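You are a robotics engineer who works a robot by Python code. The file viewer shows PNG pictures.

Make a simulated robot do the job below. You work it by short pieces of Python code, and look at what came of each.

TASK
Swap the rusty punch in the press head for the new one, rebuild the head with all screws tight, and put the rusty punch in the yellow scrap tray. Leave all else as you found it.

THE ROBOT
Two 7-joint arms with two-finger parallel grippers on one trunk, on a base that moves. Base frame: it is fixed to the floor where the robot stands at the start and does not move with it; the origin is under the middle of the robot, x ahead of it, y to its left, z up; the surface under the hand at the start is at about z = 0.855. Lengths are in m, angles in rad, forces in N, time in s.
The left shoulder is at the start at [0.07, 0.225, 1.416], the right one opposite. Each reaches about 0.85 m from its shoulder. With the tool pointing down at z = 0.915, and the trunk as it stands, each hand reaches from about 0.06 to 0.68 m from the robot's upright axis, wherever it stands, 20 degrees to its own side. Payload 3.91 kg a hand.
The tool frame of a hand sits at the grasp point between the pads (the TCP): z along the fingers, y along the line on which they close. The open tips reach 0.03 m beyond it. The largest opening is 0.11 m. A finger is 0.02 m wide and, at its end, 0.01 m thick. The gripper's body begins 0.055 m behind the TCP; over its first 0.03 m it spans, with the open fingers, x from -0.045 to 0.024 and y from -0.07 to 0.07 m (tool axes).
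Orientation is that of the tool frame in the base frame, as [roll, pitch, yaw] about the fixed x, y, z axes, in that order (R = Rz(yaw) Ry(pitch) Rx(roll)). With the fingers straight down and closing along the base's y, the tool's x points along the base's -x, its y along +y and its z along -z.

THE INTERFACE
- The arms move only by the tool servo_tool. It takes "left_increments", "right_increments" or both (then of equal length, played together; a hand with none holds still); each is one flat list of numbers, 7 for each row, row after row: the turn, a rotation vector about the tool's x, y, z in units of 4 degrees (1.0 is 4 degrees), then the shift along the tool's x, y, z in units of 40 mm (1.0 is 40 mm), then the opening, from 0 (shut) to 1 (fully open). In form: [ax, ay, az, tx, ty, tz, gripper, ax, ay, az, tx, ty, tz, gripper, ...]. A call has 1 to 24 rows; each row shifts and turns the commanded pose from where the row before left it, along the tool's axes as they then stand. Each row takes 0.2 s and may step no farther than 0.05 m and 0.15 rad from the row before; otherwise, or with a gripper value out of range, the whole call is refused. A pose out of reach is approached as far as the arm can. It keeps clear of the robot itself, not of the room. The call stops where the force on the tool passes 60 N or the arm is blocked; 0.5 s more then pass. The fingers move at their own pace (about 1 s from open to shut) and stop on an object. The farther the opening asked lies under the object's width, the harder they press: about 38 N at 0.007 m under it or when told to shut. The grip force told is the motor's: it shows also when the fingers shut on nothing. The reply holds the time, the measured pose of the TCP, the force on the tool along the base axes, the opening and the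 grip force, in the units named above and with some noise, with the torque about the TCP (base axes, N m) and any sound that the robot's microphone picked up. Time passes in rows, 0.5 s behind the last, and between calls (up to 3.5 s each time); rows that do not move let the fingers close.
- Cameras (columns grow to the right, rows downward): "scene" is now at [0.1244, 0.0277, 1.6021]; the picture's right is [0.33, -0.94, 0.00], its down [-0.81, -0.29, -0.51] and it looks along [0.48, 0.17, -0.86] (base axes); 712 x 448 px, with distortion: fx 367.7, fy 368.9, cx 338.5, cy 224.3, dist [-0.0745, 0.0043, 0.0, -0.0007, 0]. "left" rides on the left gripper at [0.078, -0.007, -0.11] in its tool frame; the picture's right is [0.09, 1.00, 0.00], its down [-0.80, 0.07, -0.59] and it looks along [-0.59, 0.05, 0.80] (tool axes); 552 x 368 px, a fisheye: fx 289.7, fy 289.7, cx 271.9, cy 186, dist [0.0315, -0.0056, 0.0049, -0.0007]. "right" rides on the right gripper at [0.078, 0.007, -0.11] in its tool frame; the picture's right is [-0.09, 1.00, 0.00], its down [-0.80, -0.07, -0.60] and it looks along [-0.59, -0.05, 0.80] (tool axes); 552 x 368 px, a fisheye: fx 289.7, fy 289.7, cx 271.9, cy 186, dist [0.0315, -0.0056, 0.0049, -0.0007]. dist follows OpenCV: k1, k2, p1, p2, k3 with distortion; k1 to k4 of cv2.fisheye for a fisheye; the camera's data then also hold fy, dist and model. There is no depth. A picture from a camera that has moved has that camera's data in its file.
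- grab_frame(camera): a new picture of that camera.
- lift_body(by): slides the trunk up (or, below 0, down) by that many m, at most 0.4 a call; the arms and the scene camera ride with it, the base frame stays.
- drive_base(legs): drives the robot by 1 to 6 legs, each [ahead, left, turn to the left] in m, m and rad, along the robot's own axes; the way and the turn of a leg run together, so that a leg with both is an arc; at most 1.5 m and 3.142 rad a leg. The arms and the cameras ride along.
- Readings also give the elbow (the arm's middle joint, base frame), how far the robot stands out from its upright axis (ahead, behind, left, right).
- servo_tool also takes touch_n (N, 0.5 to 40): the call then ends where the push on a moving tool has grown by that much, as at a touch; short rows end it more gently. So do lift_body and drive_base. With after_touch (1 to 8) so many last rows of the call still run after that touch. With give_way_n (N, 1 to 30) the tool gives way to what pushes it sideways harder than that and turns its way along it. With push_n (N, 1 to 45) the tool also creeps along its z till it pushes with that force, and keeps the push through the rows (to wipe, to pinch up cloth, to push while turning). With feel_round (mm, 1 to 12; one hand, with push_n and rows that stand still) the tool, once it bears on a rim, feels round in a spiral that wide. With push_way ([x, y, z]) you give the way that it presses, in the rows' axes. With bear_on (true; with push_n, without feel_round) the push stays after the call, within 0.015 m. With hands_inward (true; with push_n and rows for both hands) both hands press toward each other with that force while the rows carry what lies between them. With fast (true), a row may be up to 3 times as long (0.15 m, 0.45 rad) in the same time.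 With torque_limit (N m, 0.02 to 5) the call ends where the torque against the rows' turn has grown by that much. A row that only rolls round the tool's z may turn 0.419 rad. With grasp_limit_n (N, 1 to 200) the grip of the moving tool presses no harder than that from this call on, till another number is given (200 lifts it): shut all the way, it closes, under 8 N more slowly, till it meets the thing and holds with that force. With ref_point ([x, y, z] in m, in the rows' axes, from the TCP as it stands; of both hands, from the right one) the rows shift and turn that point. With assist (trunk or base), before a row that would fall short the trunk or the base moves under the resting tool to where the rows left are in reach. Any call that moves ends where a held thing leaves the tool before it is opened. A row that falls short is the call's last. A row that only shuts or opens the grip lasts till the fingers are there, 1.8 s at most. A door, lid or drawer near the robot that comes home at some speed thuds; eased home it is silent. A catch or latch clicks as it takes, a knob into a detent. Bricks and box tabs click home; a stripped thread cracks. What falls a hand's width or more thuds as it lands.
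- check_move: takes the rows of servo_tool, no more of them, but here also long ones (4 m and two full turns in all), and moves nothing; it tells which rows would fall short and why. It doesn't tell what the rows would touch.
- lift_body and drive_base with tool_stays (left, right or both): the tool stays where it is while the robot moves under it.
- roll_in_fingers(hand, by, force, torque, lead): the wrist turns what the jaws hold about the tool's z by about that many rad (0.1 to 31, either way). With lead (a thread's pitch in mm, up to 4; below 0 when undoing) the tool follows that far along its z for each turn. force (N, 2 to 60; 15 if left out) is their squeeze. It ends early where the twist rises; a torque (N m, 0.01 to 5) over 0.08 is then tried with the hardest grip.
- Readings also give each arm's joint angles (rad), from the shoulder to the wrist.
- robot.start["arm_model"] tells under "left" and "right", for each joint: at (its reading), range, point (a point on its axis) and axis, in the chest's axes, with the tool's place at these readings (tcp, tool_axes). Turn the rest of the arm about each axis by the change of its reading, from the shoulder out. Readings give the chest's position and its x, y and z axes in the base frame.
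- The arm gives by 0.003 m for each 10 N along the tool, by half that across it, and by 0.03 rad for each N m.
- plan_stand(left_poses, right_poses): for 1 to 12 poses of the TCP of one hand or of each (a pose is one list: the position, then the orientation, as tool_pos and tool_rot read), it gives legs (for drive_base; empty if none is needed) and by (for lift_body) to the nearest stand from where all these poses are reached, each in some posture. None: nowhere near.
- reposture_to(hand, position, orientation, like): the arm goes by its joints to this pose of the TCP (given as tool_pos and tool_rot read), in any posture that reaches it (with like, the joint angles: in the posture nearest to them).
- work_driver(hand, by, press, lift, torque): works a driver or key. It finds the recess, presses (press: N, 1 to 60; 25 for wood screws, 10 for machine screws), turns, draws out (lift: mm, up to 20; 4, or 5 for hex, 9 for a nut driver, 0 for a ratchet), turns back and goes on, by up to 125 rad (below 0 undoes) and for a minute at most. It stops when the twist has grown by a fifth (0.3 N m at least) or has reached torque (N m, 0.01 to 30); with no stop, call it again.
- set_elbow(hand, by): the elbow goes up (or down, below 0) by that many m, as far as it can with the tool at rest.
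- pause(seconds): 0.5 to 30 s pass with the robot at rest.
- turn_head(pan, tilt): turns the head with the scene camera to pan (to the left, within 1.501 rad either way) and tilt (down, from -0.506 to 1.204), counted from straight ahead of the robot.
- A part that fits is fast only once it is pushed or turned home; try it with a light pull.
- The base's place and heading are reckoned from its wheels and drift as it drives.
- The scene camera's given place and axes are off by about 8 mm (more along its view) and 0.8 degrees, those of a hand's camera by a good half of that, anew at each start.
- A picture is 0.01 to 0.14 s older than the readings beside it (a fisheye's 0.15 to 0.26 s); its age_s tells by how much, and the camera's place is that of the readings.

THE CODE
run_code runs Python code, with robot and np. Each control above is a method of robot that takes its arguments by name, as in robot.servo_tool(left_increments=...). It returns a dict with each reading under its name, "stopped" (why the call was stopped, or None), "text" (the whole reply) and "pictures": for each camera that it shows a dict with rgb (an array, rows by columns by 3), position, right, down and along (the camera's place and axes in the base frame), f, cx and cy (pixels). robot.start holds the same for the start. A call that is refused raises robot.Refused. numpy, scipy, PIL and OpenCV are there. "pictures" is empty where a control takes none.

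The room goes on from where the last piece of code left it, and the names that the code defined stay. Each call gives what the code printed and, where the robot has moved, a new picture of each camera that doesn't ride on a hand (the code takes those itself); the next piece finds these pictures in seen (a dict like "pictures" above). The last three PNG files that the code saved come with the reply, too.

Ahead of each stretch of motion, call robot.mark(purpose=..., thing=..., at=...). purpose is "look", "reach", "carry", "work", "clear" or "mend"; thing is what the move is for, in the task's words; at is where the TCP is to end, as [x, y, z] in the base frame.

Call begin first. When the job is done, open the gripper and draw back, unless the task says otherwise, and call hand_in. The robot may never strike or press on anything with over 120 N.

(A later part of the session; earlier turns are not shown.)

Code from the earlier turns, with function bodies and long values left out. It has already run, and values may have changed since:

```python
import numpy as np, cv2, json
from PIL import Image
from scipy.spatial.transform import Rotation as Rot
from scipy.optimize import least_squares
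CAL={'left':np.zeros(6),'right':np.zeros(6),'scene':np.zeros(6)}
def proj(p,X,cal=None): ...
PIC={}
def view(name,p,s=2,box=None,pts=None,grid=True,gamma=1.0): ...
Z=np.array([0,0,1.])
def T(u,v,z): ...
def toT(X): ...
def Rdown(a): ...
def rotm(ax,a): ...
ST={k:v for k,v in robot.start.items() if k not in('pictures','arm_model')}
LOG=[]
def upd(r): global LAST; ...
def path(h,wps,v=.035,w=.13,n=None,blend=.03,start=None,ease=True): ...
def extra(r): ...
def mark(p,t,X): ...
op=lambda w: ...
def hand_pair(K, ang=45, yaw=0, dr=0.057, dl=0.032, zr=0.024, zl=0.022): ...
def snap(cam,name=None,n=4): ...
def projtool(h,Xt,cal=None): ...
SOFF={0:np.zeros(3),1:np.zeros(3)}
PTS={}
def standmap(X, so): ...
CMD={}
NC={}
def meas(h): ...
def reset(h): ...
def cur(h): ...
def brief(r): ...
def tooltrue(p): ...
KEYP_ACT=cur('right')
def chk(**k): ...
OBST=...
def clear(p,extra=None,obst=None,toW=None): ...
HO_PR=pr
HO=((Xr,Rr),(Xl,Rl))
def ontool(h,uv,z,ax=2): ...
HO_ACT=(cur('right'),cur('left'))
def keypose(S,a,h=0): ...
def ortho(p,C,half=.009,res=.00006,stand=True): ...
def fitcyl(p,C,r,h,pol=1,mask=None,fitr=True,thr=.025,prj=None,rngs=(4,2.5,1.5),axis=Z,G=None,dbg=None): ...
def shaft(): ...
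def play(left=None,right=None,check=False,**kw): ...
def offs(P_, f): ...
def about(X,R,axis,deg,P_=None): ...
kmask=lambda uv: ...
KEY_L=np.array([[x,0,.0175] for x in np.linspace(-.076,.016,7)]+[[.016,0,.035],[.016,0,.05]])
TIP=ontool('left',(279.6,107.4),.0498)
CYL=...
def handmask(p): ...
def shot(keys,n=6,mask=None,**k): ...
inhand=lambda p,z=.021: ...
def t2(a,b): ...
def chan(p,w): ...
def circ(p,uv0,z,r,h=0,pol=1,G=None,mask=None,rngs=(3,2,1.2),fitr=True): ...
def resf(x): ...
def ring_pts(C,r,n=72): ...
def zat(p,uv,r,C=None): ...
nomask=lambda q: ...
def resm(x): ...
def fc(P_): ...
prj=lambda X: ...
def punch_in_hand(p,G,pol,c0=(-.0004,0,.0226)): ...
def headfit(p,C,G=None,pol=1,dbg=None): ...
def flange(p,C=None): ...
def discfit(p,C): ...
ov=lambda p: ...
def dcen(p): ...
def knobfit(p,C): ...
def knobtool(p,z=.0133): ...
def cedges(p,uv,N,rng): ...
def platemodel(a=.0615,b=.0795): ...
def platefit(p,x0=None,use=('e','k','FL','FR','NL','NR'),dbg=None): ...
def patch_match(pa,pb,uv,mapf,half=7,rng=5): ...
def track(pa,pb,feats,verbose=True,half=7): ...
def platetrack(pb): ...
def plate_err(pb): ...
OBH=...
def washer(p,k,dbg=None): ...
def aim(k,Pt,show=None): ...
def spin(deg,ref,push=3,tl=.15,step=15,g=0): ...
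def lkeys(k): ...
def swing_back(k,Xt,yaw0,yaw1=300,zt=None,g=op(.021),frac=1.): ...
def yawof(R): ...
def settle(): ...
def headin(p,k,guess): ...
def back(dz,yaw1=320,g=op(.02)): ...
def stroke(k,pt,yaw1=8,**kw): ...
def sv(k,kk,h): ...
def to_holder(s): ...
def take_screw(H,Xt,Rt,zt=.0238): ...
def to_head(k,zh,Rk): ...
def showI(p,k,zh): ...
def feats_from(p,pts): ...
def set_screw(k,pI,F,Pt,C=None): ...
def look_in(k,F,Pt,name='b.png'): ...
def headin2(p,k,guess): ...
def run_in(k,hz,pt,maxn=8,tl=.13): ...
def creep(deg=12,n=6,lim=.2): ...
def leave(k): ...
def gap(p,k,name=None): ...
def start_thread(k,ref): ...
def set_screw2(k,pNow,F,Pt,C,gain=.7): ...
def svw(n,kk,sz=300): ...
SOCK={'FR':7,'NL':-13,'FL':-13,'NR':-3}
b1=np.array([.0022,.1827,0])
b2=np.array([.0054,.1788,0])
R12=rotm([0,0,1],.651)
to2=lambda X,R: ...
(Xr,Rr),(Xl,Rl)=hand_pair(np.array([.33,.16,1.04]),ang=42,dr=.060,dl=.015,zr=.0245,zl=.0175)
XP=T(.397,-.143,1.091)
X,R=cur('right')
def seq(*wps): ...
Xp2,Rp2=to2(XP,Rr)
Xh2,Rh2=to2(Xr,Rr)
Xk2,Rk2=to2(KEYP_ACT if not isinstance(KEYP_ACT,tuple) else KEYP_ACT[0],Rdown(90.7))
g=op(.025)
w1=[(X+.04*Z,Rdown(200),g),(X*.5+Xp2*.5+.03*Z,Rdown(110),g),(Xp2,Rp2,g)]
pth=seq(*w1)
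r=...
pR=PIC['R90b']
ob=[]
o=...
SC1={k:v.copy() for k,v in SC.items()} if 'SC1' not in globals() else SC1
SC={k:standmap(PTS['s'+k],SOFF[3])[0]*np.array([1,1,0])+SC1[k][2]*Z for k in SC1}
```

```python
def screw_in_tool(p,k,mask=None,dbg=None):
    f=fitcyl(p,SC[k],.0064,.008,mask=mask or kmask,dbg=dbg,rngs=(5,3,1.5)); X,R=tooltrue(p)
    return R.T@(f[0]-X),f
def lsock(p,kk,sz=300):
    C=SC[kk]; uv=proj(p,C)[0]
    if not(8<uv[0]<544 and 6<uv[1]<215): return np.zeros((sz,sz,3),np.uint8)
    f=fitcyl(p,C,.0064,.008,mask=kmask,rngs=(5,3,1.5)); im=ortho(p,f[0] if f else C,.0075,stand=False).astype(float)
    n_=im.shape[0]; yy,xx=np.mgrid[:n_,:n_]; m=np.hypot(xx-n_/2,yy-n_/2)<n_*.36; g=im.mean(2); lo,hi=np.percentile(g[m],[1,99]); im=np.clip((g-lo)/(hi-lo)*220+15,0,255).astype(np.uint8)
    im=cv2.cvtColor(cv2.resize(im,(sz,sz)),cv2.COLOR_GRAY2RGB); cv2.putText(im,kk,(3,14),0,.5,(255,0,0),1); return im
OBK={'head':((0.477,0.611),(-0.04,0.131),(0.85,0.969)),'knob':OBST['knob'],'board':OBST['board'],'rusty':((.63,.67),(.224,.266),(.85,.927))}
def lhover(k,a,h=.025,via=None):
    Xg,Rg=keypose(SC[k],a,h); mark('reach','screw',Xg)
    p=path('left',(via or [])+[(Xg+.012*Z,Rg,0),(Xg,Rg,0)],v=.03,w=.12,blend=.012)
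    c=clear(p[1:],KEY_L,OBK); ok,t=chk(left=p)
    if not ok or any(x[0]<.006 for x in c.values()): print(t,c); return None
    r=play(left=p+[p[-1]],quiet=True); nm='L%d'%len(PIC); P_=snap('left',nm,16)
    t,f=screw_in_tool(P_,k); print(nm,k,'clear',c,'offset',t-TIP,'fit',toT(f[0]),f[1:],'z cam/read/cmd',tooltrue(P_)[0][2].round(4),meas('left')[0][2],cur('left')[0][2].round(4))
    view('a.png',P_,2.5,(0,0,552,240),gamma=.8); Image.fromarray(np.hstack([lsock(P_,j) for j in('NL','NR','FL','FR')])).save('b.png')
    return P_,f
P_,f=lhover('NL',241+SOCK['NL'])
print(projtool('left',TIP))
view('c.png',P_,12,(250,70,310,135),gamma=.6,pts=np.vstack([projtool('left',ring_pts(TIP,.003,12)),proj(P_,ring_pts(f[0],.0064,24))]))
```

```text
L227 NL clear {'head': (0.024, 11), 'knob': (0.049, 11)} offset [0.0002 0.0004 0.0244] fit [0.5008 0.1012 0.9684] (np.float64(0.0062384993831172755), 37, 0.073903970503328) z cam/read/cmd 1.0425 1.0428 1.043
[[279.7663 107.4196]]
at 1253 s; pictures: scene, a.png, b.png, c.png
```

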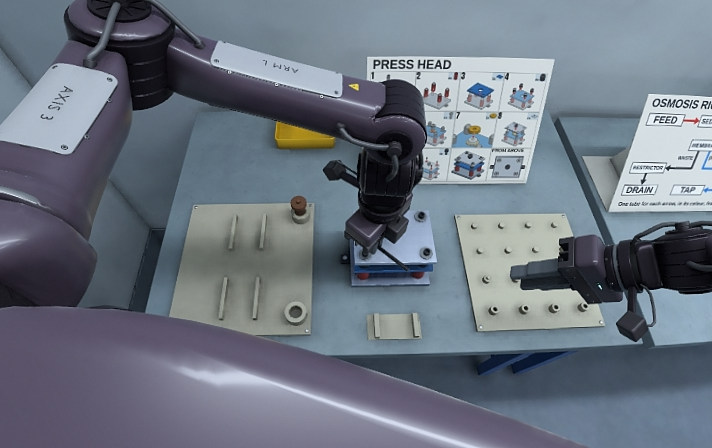

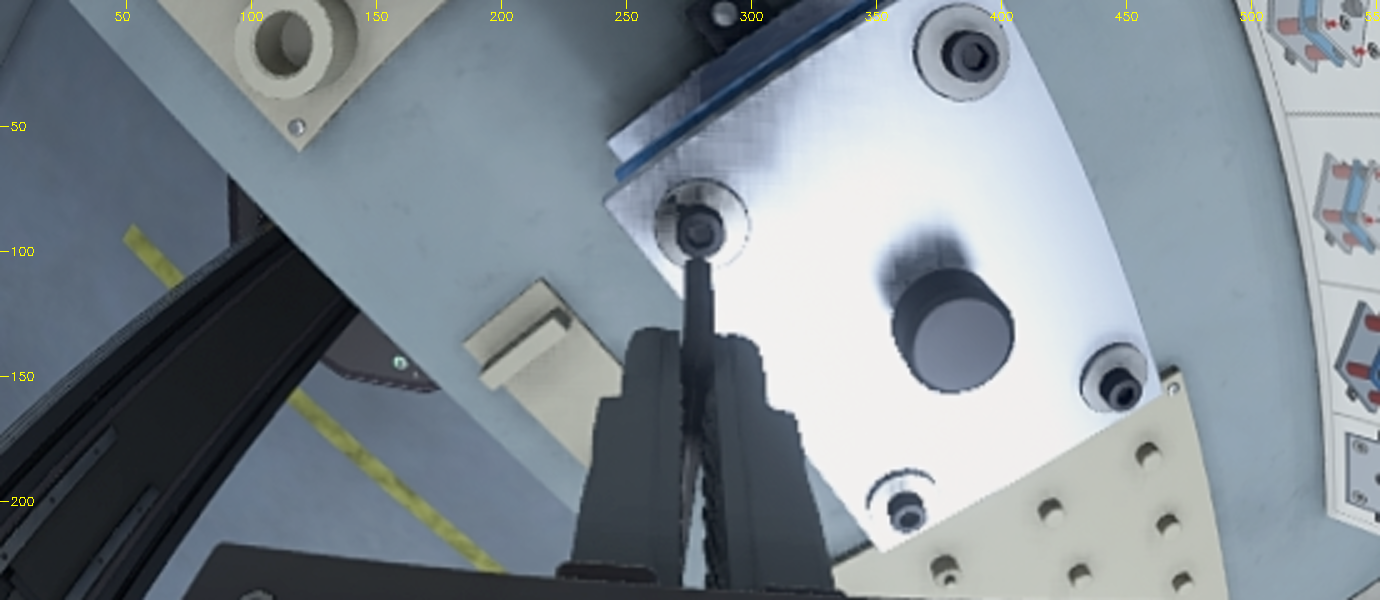

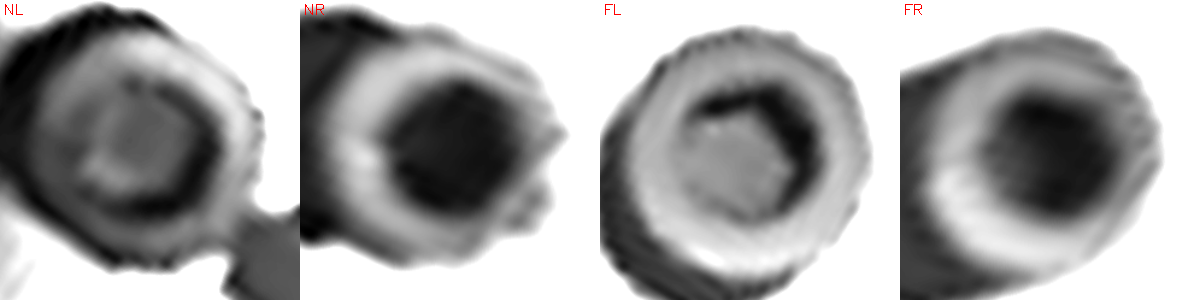

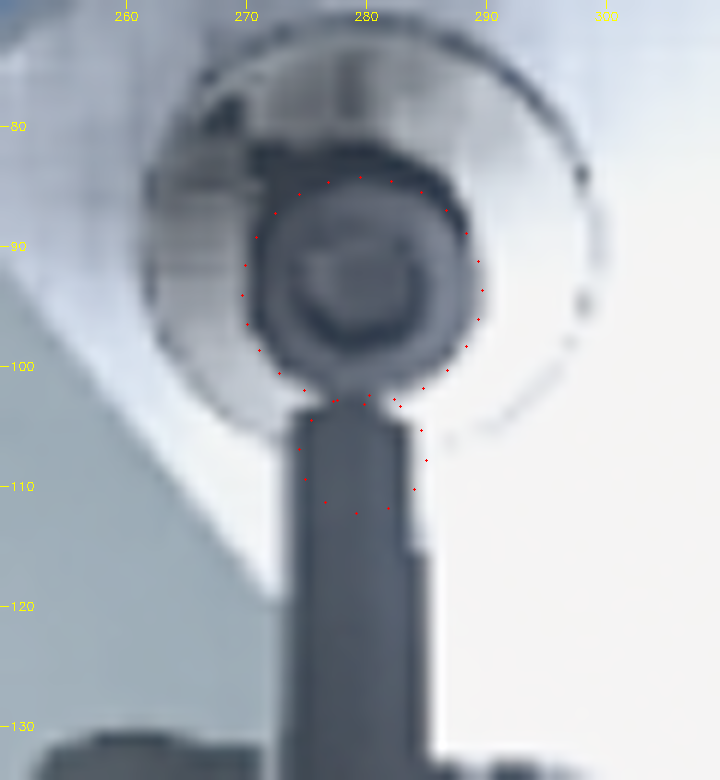

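```python
TIP=np.array([.0151,.0002,.0498])
def linsert(k,P_,f,dyaw=0):
    d=offs(P_,f); X,R=cur('left'); S=X+R@(TIP+d); Rn=rotm([0,0,1],np.radians(dyaw))@R
    Xg=S-Rn@TIP+.003*Z; mark('work','screw',Xg-.0075*Z)
    pth=path('left',[(Xg+.010*Z,Rn),(Xg,)],v=.009)
    play(left=pth+[pth[-1]],free=False,quiet=True)
    nm='L%d'%len(PIC); Q_=snap('left',nm,8); t,f2=screw_in_tool(Q_,k); h=tooltrue(Q_)[0][2]*.5+cur('left')[0][2]*.5-TIP[2]-SC[k][2]; e=ontool('left',proj(Q_,f2[0])[0],TIP[2]+h)-TIP
    print(nm,'resid',e.round(4),f2[1:],'F',ST['left_force'],'z',meas('left')[0][2],tooltrue(Q_)[0][2].round(4))
    im1=view(None,Q_,12,(258,82,302,130),gamma=.6,pts=np.vstack([projtool('left',ring_pts(TIP,.003,12)),proj(Q_,ring_pts(f2[0],.0064,24))]))
    X,R=cur('left'); X1=X+R@np.array([np.clip(e[0],-.0014,.0014),np.clip(e[1],-.0014,.0014),0])*.8
    r=play(left=[(X1+R@np.array([0,0,d_]),R,0) for d_ in [.0003]+[.0011*i for i in range(1,10)]],touch_n=3.5,free=False,quiet=True)
    nm='L%d'%len(PIC); Q_=snap('left',nm,6)
    zs=[cur('left')[0][2],meas('left')[0][2],tooltrue(Q_)[0][2]]; dep=SC[k][2]+TIP[2]-np.mean(zs[1:])
    print((r['stopped'] or '')[:17],'sank %.4f'%(X[2]-zs[0]),'z',np.round(zs,4),'depth %.4f'%dep,'load',[np.round(x,2) for x in shaft()])
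    t,f3=screw_in_tool(Q_,k); e=ontool('left',proj(Q_,f3[0])[0],TIP[2]-dep)-TIP; print(' resid',e.round(4),f3[1:])
    im2=view(None,Q_,12,(258,82,302,130),gamma=.6,pts=np.vstack([projtool('left',ring_pts(TIP,.003,12)),proj(Q_,ring_pts(f3[0],.0064,24))]))
    Image.fromarray(np.hstack([im1,im2])).save('c.png')
    return Q_,dep,e
Q_,dep,e=linsert('NL',P_,f,dyaw=-2)
```

```text
L228 resid [-0.0007 -0.001   0.0034] (np.float64(0.006296494357014326), 30, 0.11872228667992411) F [0.0, 0.2, -0.6] z 1.0205 1.0218
stopped in row 6  sank 0.0044 z [1.017  1.017  1.0187] depth 0.0003 load [np.float64(0.01), array([-0.02,  0.45,  0.5 ]), array([ 0.06,  0.01, -0.01])]
 resid [-0.0012  0.0003 -0.0003] (np.float64(0.006369737673377065), 36, 0.09080250009170575)
at 1256 s; pictures: scene, c.png
```

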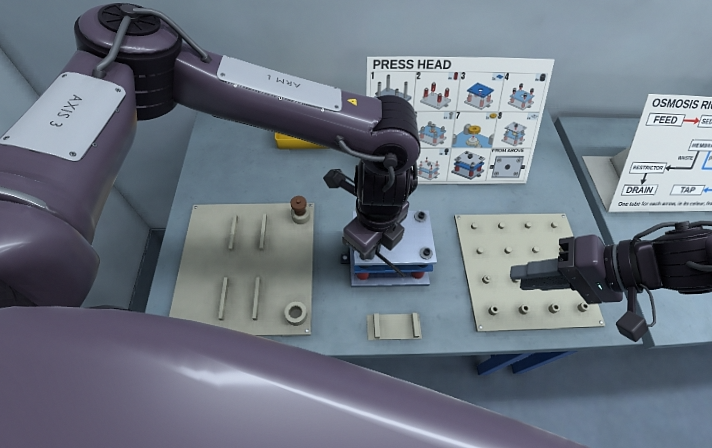

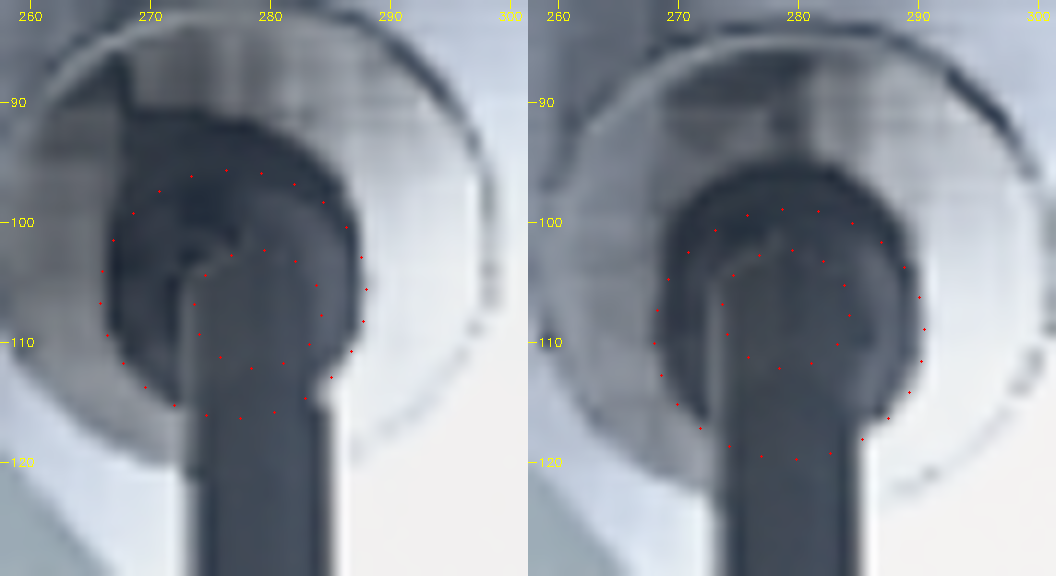

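```python
def lcheck(k,name='c.png'):
    nm='L%d'%len(PIC); Q_=snap('left',nm,6); zs=[meas('left')[0][2],tooltrue(Q_)[0][2]]; dep=SC[k][2]+TIP[2]-np.mean(zs)
    t,f3=screw_in_tool(Q_,k); e=ontool('left',proj(Q_,f3[0])[0],TIP[2]-dep)-TIP
    print(' depth %.4f'%dep,np.round(zs,4),'resid',e[:2].round(4),f3[1:],'load',[np.round(x,2) for x in shaft()],'yaw %.1f'%yawof(meas('left')[1]))
    if name: view(name,Q_,12,(250,82,310,140),gamma=.6,pts=np.vstack([projtool('left',ring_pts(TIP,.003,12)),proj(Q_,ring_pts(f3[0],.0064,24))]))
    return Q_,dep,e
def slide_in(k,e,angs=(0,0,0,-2,-4,-2,0,0),push=3):
    X,R=cur('left'); d=R@np.r_[e[:2],0]; fr=[0,.4,.8]+[1]*20
    p=[]
    for a,f_ in zip(angs,fr): Xa,Ra=about(X,R,[0,0,-1],a); p.append((Xa+d*f_,Ra,0))
    z0=meas('left')[0][2]; r=play(left=p,push_n=push,free=False,quiet=True)
    Xm,Rm=meas('left'); CMD['left']=(np.r_[p[-1][0][:2],Xm[2]],p[-1][1]); NC['left']=2
    print(' slide',r['stopped'],'sank %.4f'%(z0-Xm[2])); return lcheck(k)
Q_,dep,e=slide_in('NL',e)
```

```text
slide None sank 0.0027
 depth 0.0035 [1.0143 1.0152] resid [ 0.0001 -0.0003] (np.float64(0.006344901252335668), 31, 0.10812815632134996) load [np.float64(-0.04), array([ 0.09,  0.18, -1.7 ]), array([-0.01,  0.02,  0.04])] yaw 226.2
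at 1258 s; pictures: scene, c.png
```

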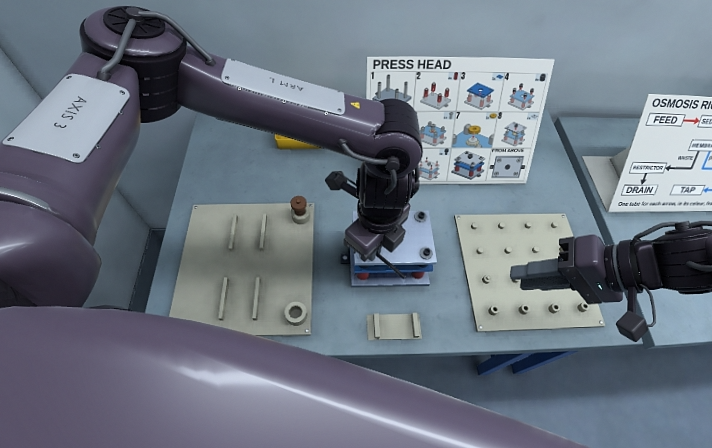

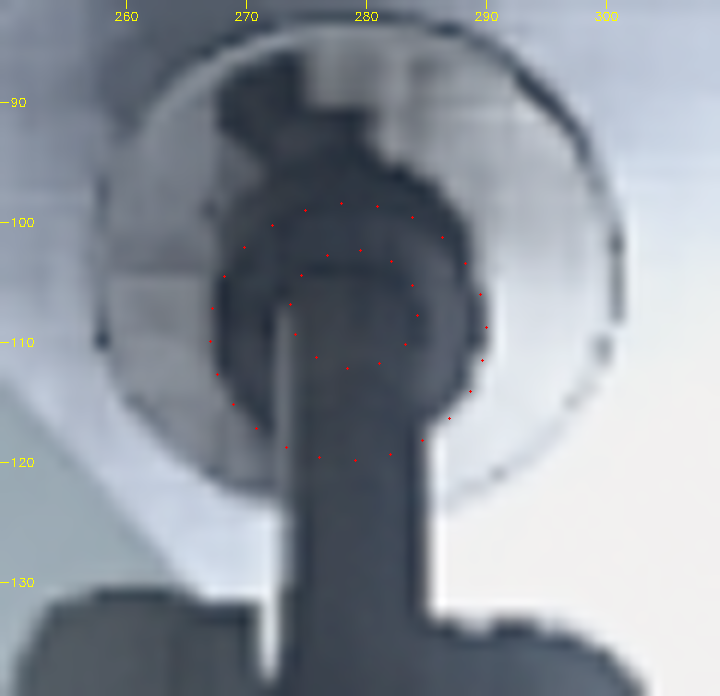

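```python
CURVE={}
def tstep(k,deg,step=3.5,**kw):
    n=int(np.ceil(abs(deg)/step)); X,R=cur('left'); S=X+R@TIP; p=[]
    for i in range(1,n+1):
        Rn=R@rotm([0,0,-1],np.radians(-deg*i/n)); p.append((S-Rn@TIP-(.00125*deg/360*i/n)*Z,Rn,0))
    r=play(left=p,free=False,quiet=True,**kw); Xm,Rm=meas('left')
    if r['stopped']:
        a=np.degrees(Rot.from_matrix(Rm@R.T).as_rotvec()[2]); Rn=R@rotm([0,0,-1],np.radians(a)); CMD['left']=(S-Rn@TIP,Rn); NC['left']=3
    elif 'push_n' in kw: CMD['left']=(np.r_[p[-1][0][:2],Xm[2]],p[-1][1]); NC['left']=2
    t,F,M=shaft(); CURVE.setdefault(k,[]).append((yawof(Rm),t))
    print('yaw %.1f (cmd %.1f) Tz %.2f raw %.2f F(tool) %s Mtip %s op %.4f z %.4f'%(yawof(Rm),yawof(cur('left')[1]),t,ST['left_wrist_torque'][2],F.round(1),M.round(2),ST['left_opening'],Xm[2]),r['stopped'] or '',{a:b for a,b in extra(r).items() if 'allow' not in a and 'stopped' not in a and 'mean' not in a})
    return t,r
t,r=tstep('NL',8,step=2,push_n=4)
for i in range(5):
    if t>.235 or r['stopped']: break
    t,r=tstep('NL',9 if t<.18 else 6,step=3)
```

```text
yaw 218.4 (cmd 218.0) Tz 0.12 raw 0.13 F(tool) [ 1.1 -0.9 -4.3] Mtip [-0.05 -0.09 -0.12] op 0.0047 z 1.0136  {}
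yaw 209.6 (cmd 209.0) Tz 0.19 raw 0.19 F(tool) [-1.  -0.2 -5.1] Mtip [ 0.   -0.1  -0.19] op 0.0047 z 1.0135  {}
yaw 203.8 (cmd 203.0) Tz 0.20 raw 0.21 F(tool) [ 0.6 -0.4 -4.6] Mtip [-0.04 -0.24 -0.2 ] op 0.0047 z 1.0138  {}
yaw 197.6 (cmd 197.0) Tz 0.22 raw 0.24 F(tool) [ 1.  -1.4 -6.2] Mtip [-0.06 -0.32 -0.22] op 0.0047 z 1.0130  {}
yaw 191.6 (cmd 191.0) Tz 0.23 raw 0.26 F(tool) [ 1.7 -2.1 -2.9] Mtip [-0.1  -0.27 -0.23] op 0.0047 z 1.0136  {}
yaw 185.5 (cmd 185.0) Tz 0.18 raw 0.22 F(tool) [ 1.1 -2.7 -2.5] Mtip [-0.11 -0.18 -0.18] op 0.0047 z 1.0125  {}
at 1263 s; pictures: scene
```

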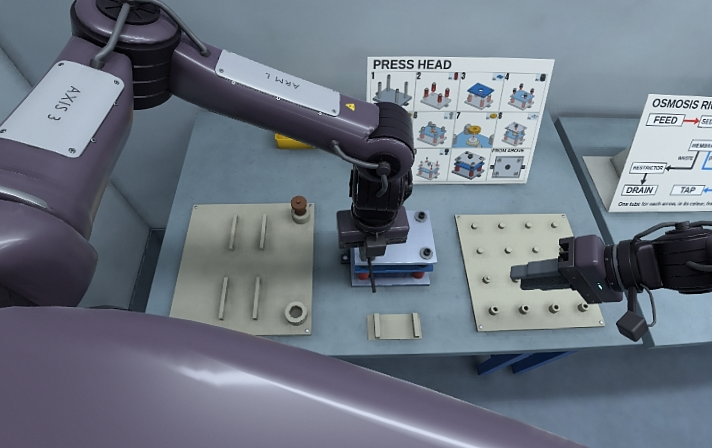

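```python
for i in range(3):
    t,r=tstep('NL',7,step=3.5)
    if t>.25 or r['stopped']: break
print([l for l in r['text'].split('\n') if 'sound' in l or 'hear' in l])
Q_,dep,e=lcheck('NL')
```

```text
yaw 178.7 (cmd 178.0) Tz 0.27 raw 0.32 F(tool) [ 0.8 -3.6 -3.4] Mtip [-0.19 -0.14 -0.26] op 0.0047 z 1.0143  {}
[]
 depth 0.0039 [1.0143 1.0143] resid [-0.0007 -0.0005] (np.float64(0.006368325425698642), 36, 0.087715588411581) load [np.float64(0.27), array([ 0.8 , -3.64, -3.39]), array([-0.19, -0.14, -0.26])] yaw 178.7
at 1264 s; pictures: scene, c.png
```

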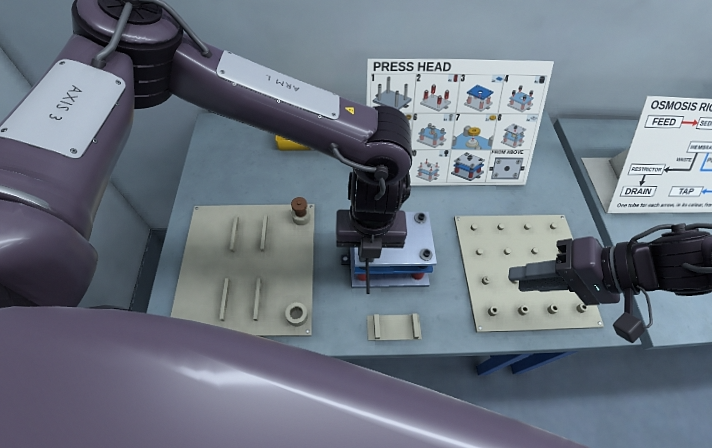

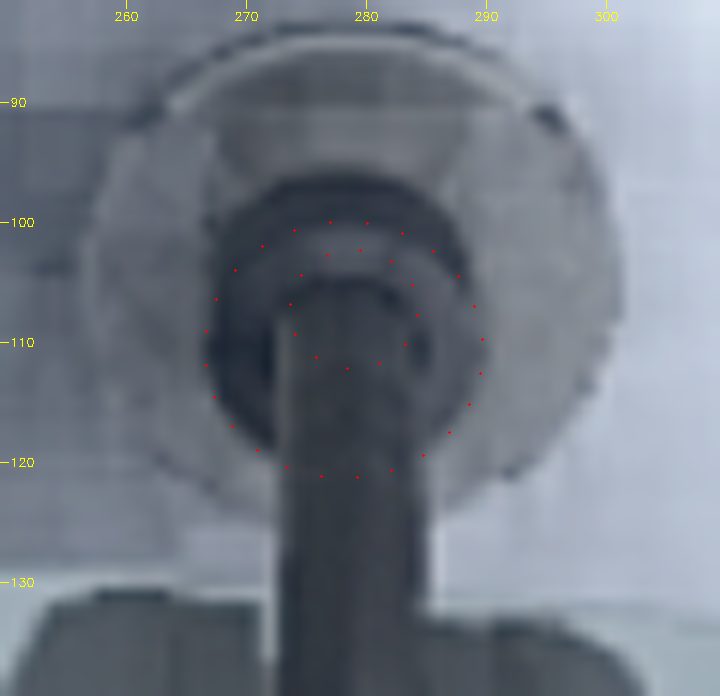

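```python
def withdraw2(back=3.,h=.008):
    X,R=cur('left'); mark('clear','screw',X+.035*Z); F=shaft()[1]; d=R@np.r_[np.clip(F[:2]*.00022,-.001,.001),0]
    Xa,Ra=about(X,R,[0,0,-1],back); Xb,Rb_=about(X,R,[0,0,-1],back/2); Xa=Xa+d
    p=[(Xb+d/2,Rb_,0),(Xa+.0005*Z,Ra,0)]+[(Xa+(.0005+h*i/6)*Z,Ra,0) for i in range(1,7)]
    r=play(left=p,touch_n=9,free=False,quiet=True)
    print('withdraw',r['stopped'],'rose %.4f'%(meas('left')[0][2]-X[2]),[np.round(x,2) for x in shaft()]); return r
r=withdraw2()
if not r['stopped'] and abs(shaft()[1][2])<2.5:
    X,R=cur('left')
    res=lhover('FR',241+9,via=[(X+.035*Z,R,0),(keypose(SC['FR'],241,.045)[0]*.7+(X+.04*Z)*.3,Rdown(235),0)])
    if res:
        P_,f=res; view('c.png',P_,12,(250,70,310,135),gamma=.6,pts=np.vstack([projtool('left',ring_pts(TIP,.003,12)),proj(P_,ring_pts(f[0],.0064,24))]))
```

```text
withdraw None rose 0.0062 [np.float64(0.01), array([-0.39,  1.03,  0.2 ]), array([ 0.06,  0.03, -0.01])]
L232 FR clear {'head': (0.024, 12), 'knob': (0.026, 4)} offset [-0.0026 -0.0012  0.021 ] fit [ 0.5856 -0.0164  0.9682] (np.float64(0.006307034690062545), 28, 0.11169839796980993) z cam/read/cmd 1.039 1.0398 1.0419
at 1269 s; pictures: scene, a.png, b.png, c.png
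```

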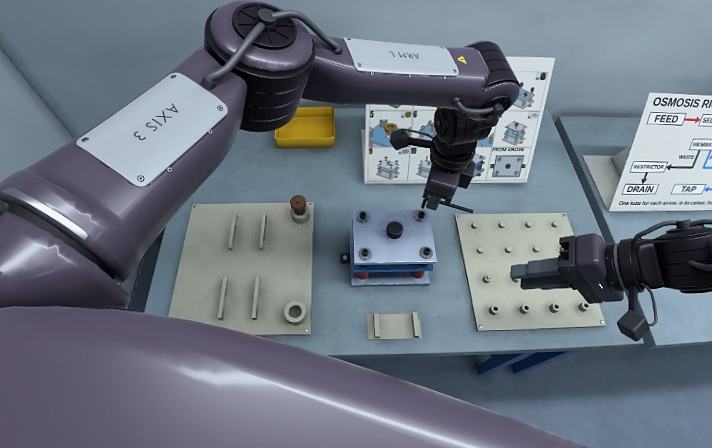

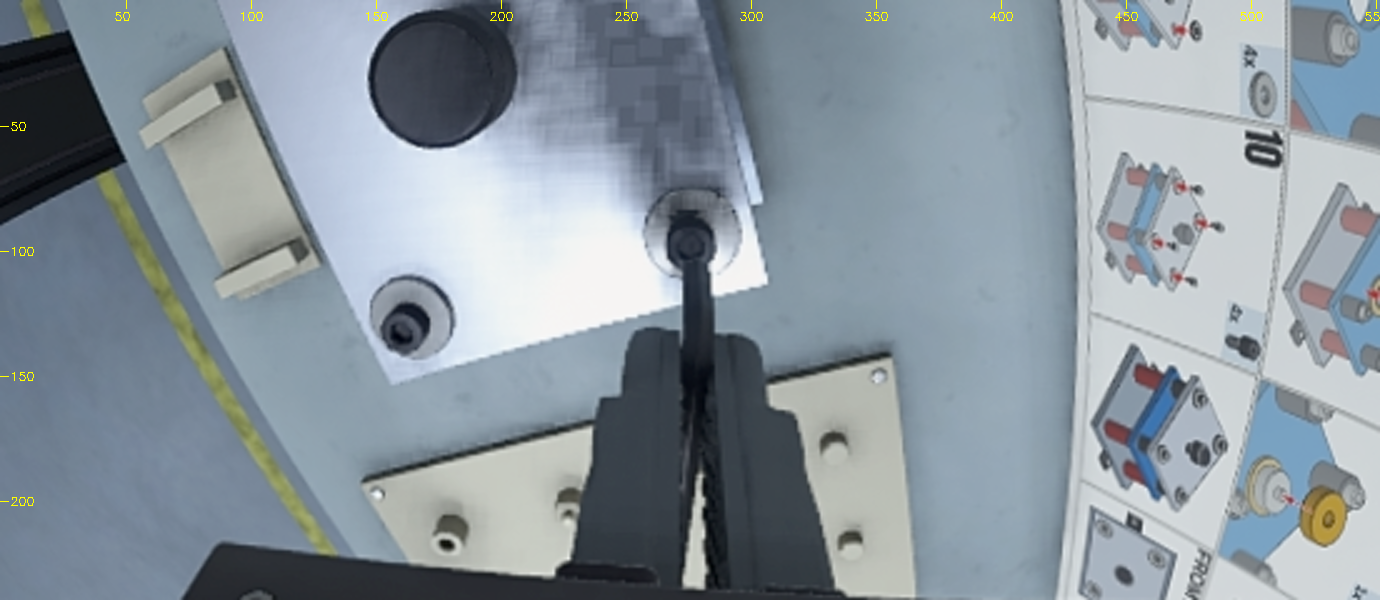

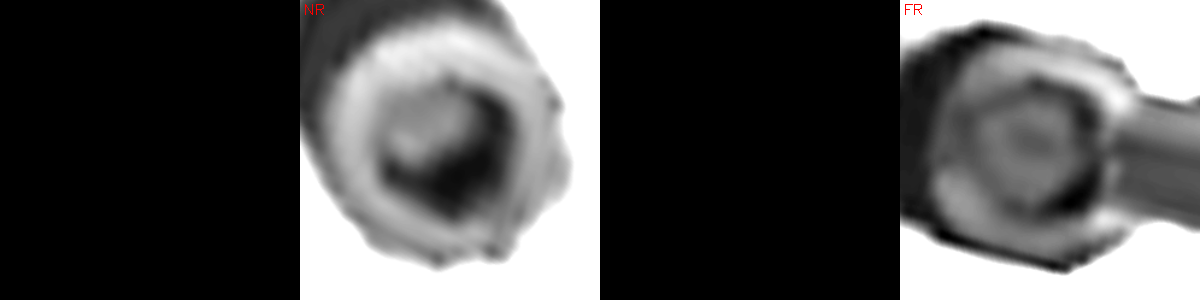

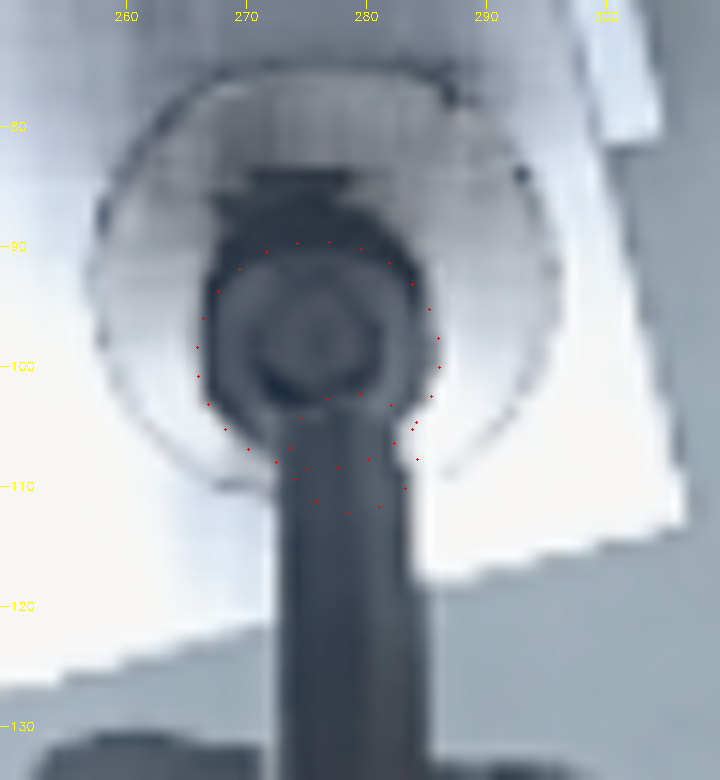

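```python
TIP=np.array([.0146,-.0003,.0498])
Q_,dep,e=linsert('FR',P_,f,dyaw=-1)
if dep<.003 and np.linalg.norm(e[:2])<.002: Q_,dep,e=slide_in('FR',e)
```

```text
L233 resid [0.0008 0.0022 0.0032] (np.float64(0.0061915458894525035), 27, 0.06456510450448488) F [-0.4, 0.3, 0.4] z 1.022 1.02
stopped in row 7  sank 0.0040 z [1.0185 1.0185 1.0182] depth -0.0004 load [np.float64(-0.02), array([-0. , -0.1, -0.5]), array([ 0.  , -0.02,  0.02])]
 resid [ 0.0011 -0.0003  0.0004] (np.float64(0.006382789543648393), 31, 0.09913021528567767)
 slide None sank 0.0009
 depth 0.0004 [1.0176 1.0175] resid [ 0.0023 -0.001 ] (np.float64(0.0058165869071126084), 22, 0.3739444746681926) load [np.float64(0.03), array([ 0.27,  2.61, -2.99]), array([ 0.08, -0.01, -0.03])] yaw 248.9
at 1274 s; pictures: scene, c.png
```

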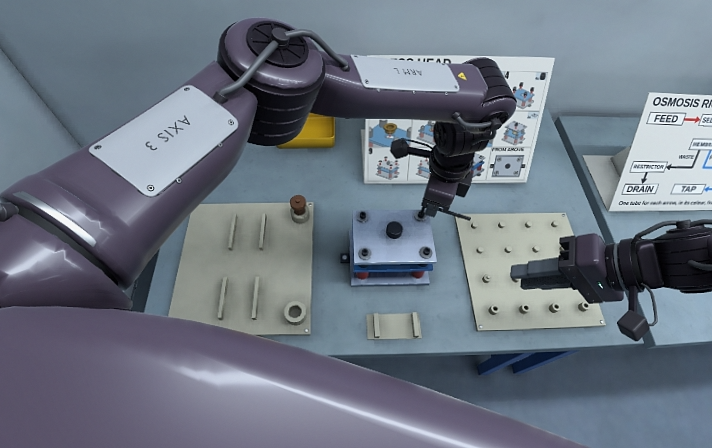

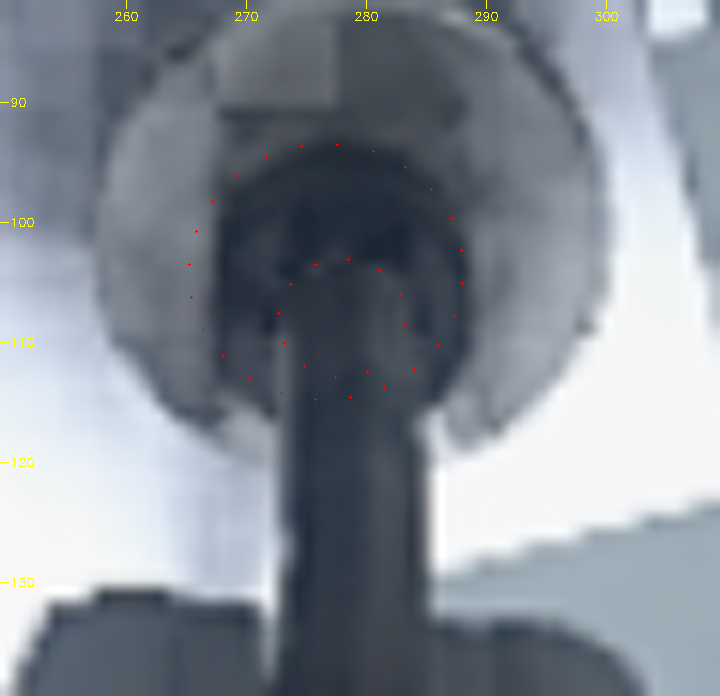

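```python
Q_,dep,e=slide_in('FR',np.array([0,.0004,0]),angs=(0,-2,-4,-6,-8,-10,-10,-10),push=3.5)
```

```text
slide None sank 0.0003
 depth 0.0002 [1.0173 1.0184] resid [0.0002 0.0002] (np.float64(0.0063718826853933685), 35, 0.06919382230007196) load [np.float64(0.21), array([ 0.22, -0.44, -3.1 ]), array([-0.02, -0.  , -0.21])] yaw 239.3
at 1276 s; pictures: scene, c.png
```

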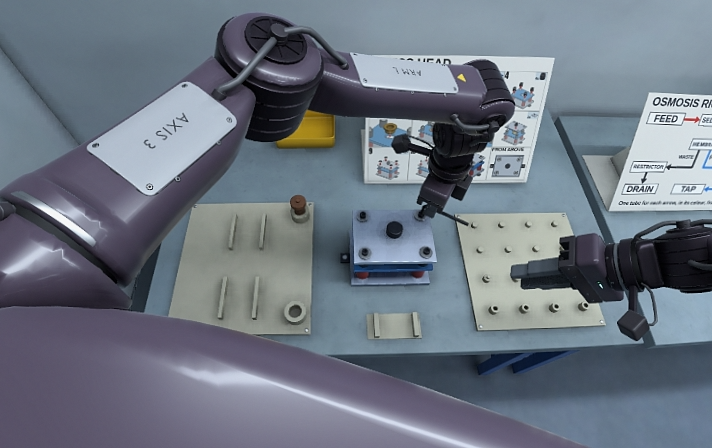

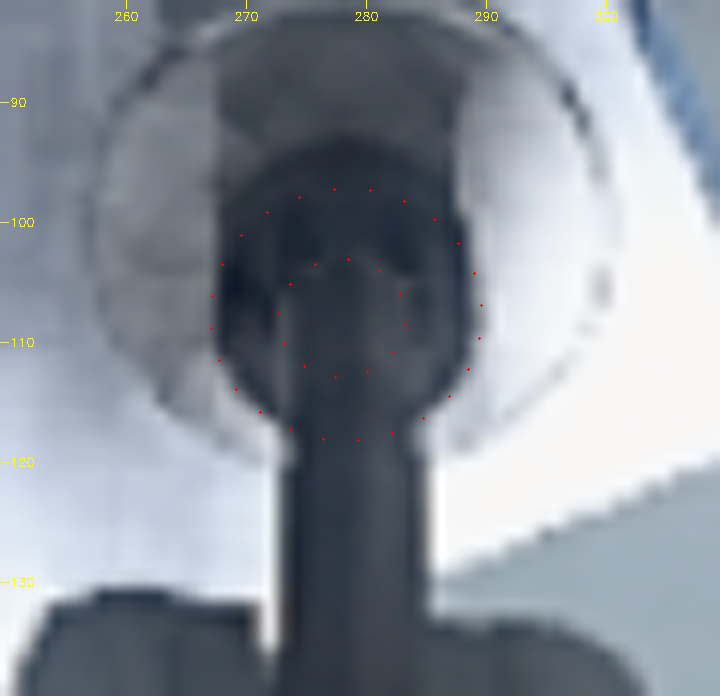

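```python
Q_,dep,e=slide_in('FR',np.zeros(3),angs=(1.5,3,4,5,5,5,5,5,5),push=4.5)
```

```text
slide None sank 0.0035
 depth 0.0044 [1.0138 1.0134] resid [0.0002 0.0003] (np.float64(0.006389559587990118), 33, 0.08013234724827674) load [np.float64(0.02), array([ 0.3 , -0.12, -4.7 ]), array([ 0.  ,  0.01, -0.02])] yaw 243.9
at 1278 s; pictures: scene, c.png
```

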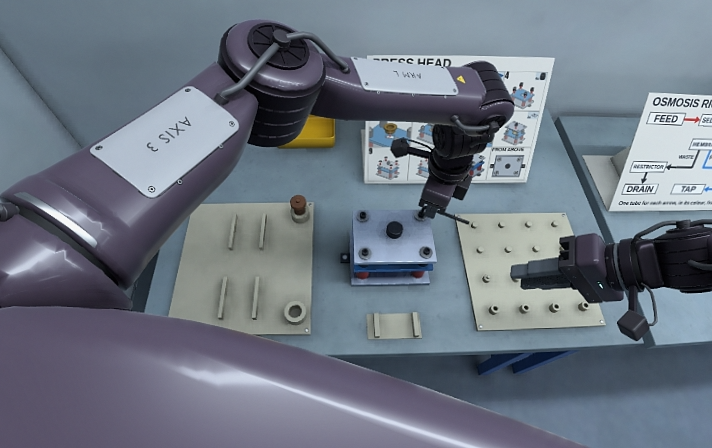

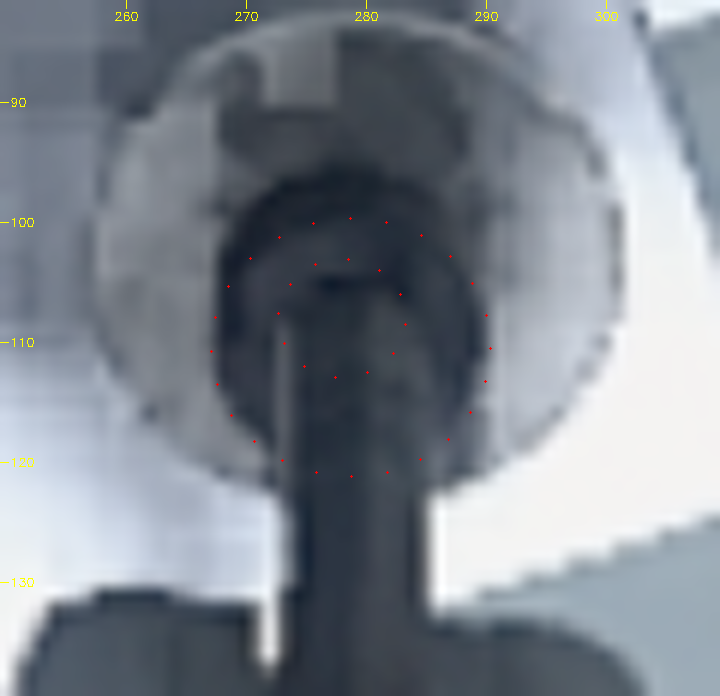

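```python
def tighten(k,first=12,maxn=9,goal=.255):
    t,r=tstep(k,first,step=3)
    for i in range(maxn):
        if t>goal or r['stopped']: break
        t,r=tstep(k,18 if t<.17 else (12 if t<.215 else 8),step=3.5)
    return t,r
t,r=tighten('FR',first=11,maxn=5)
Q_,dep,e=lcheck('FR')
```

```text
yaw 233.7 (cmd 232.9) Tz 0.29 raw 0.30 F(tool) [ 1.1 -0.7 -5.3] Mtip [-0.02 -0.22 -0.29] op 0.0047 z 1.0136  {}
 depth 0.0043 [1.0136 1.0138] resid [ 0.0025 -0.    ] (np.float64(0.00705769945425286), 25, 0.39661413784124777) load [np.float64(0.29), array([ 1.14, -0.65, -5.3 ]), array([-0.02, -0.22, -0.29])] yaw 233.7
at 1279 s; pictures: scene, c.png
```

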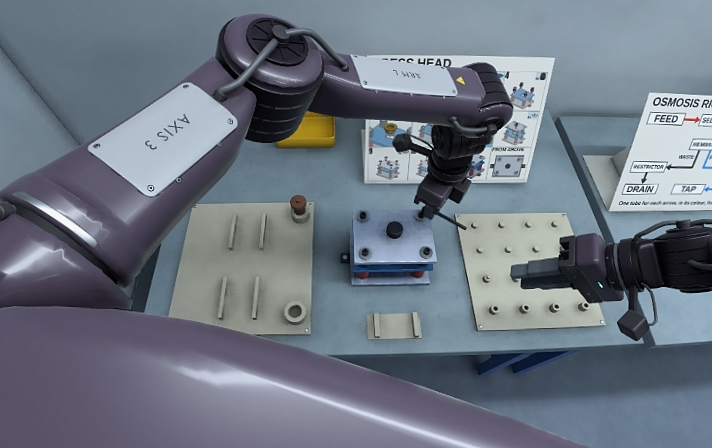

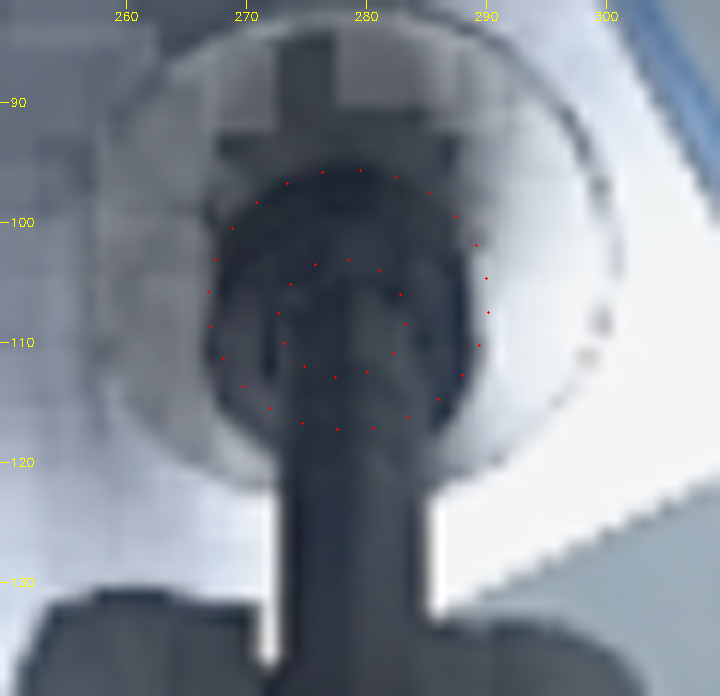

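```python
import collections
cnt=collections.OrderedDict()
for r in LOG:
    for l in r['text'].split('\n'):
        k=l.split(':')[0]; k=''.join(c for c in k if not c.isdigit())
        cnt.setdefault(k,[0,r.get('time_s'),l]); cnt[k][0]+=1
for k,v in cnt.items(): print(v[0],v[1],v[2][:150])
print(LOG[-1].get('stops so far'))
```

```text
323 2.3 time_s: 2.3
323 2.3 left_tool_pos: [0.4553, 0.5923, 1.069]
323 2.3 left_tool_rot: [-3.138, -0.002, -3.14]
323 2.3 left_force: [-0.3, 0.4, 0.4]
323 2.3 left_wrist_torque: [-0.01, 0.0, 0.03]
323 2.3 left_opening: 0.1101
323 2.3 left_gripper_force: 0.2
323 2.3 left_joint angles: [1.138, 1.216, -1.274, 1.595, -1.463, -0.148, 1.922]
323 2.3 left_elbow: [0.1847, 0.6836, 1.3673]
323 2.3 right_tool_pos: [0.4438, 0.1838, 1.0729]
323 2.3 right_tool_rot: [-3.14, -0.001, 3.141]
323 2.3 right_force: [0.5, 0.3, 0.0]
323 2.3 right_wrist_torque: [-0.04, 0.0, -0.02]
323 2.3 right_opening: 0.1101
323 2.3 right_gripper_force: 0.0
323 2.3 right_joint angles: [0.215, -0.148, -0.504, 1.745, -0.058, -2.004, 0.576]
323 2.3 right_elbow: [0.1493, 0.0122, 1.1316]
323 2.3 trunk travel left (down, up): [-0.911, 0.029]
323 2.3 robot x, y, heading: [-0.0048, 0.179, 0.0]
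323 2.3 stands out: [0.509, 0.265, 0.57, 0.283]
323 2.3 chest position: [0.0053, 0.1876, 1.4165]
323 2.3 chest axes: [[1.0, 0.0004, -0.0035], [-0.0004, 1.0, -0.0031], [0.0035, 0.0031, 1.0]]
323 2.3 head pan, tilt: [0.34, 1.033]
322 4.4 stops so far: 1, the hardest at 64 N
1 4.4 stopped (right hand): the force on the tool passed its limit at 64 N (the readings are from after the stop); the commanded pose is now the measured on
248 8.2 right joints allow a turn about the tool's z of: [0.524, -0.873]
77 11.3 left_mean force: [0.51, 0.27, -0.05]
77 11.3 right_mean force: [0.15, 0.1, 0.16]
59 17.6 left joints allow a turn about the tool's z of: [5.585, -0.524]
7 32.6 stopped in row 9 (left hand): the force on the tool changed by as much as was asked; the commanded pose now lies on the row's line, as far along as th
20 100.6 stopped in row 5 (right hand): the force on the tool changed by as much as was asked; the commanded pose now lies on the row's line, as far along as t
10 135.8 fingers rolled: -9.407
10 135.8 strokes: 4
4 231.9 stopped: it has come off its thread and is still held
1 912.8 right hand out of reach, approached as far as the arm can: row 2 (row 2: joint 5, 7 at its end (1 is at the shoulder); short by 0.001 m and 0.192 rad)
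1, the hardest at 64 N
at 1279 s; pictures: none, as the robot has not moved
```

```python
r=withdraw2(back=4)
if not r['stopped'] and abs(shaft()[1][2])<2.5:
    X,R=cur('left')
    res=lhover('FL',241-13,via=[(X+.025*Z,R,0)])
    if res:
        P_,f=res; view('c.png',P_,12,(250,70,310,135),gamma=.6,pts=np.vstack([projtool('left',ring_pts(TIP,.003,12)),proj(P_,ring_pts(f[0],.0064,24))]))
```

```text
withdraw None rose 0.0057 [np.float64(0.0), array([0.72, 0.03, 1.  ]), array([ 0.  , -0.01, -0.  ])]
L239 FL clear {'head': (0.024, 6), 'knob': (0.032, 2)} offset [-0.0004  0.0016  0.0247] fit [0.5841 0.1017 0.9681] (np.float64(0.006313759434474822), 32, 0.11278625103052806) z cam/read/cmd 1.0426 1.0425 1.0428
at 1284 s; pictures: scene, a.png, b.png, c.png
```

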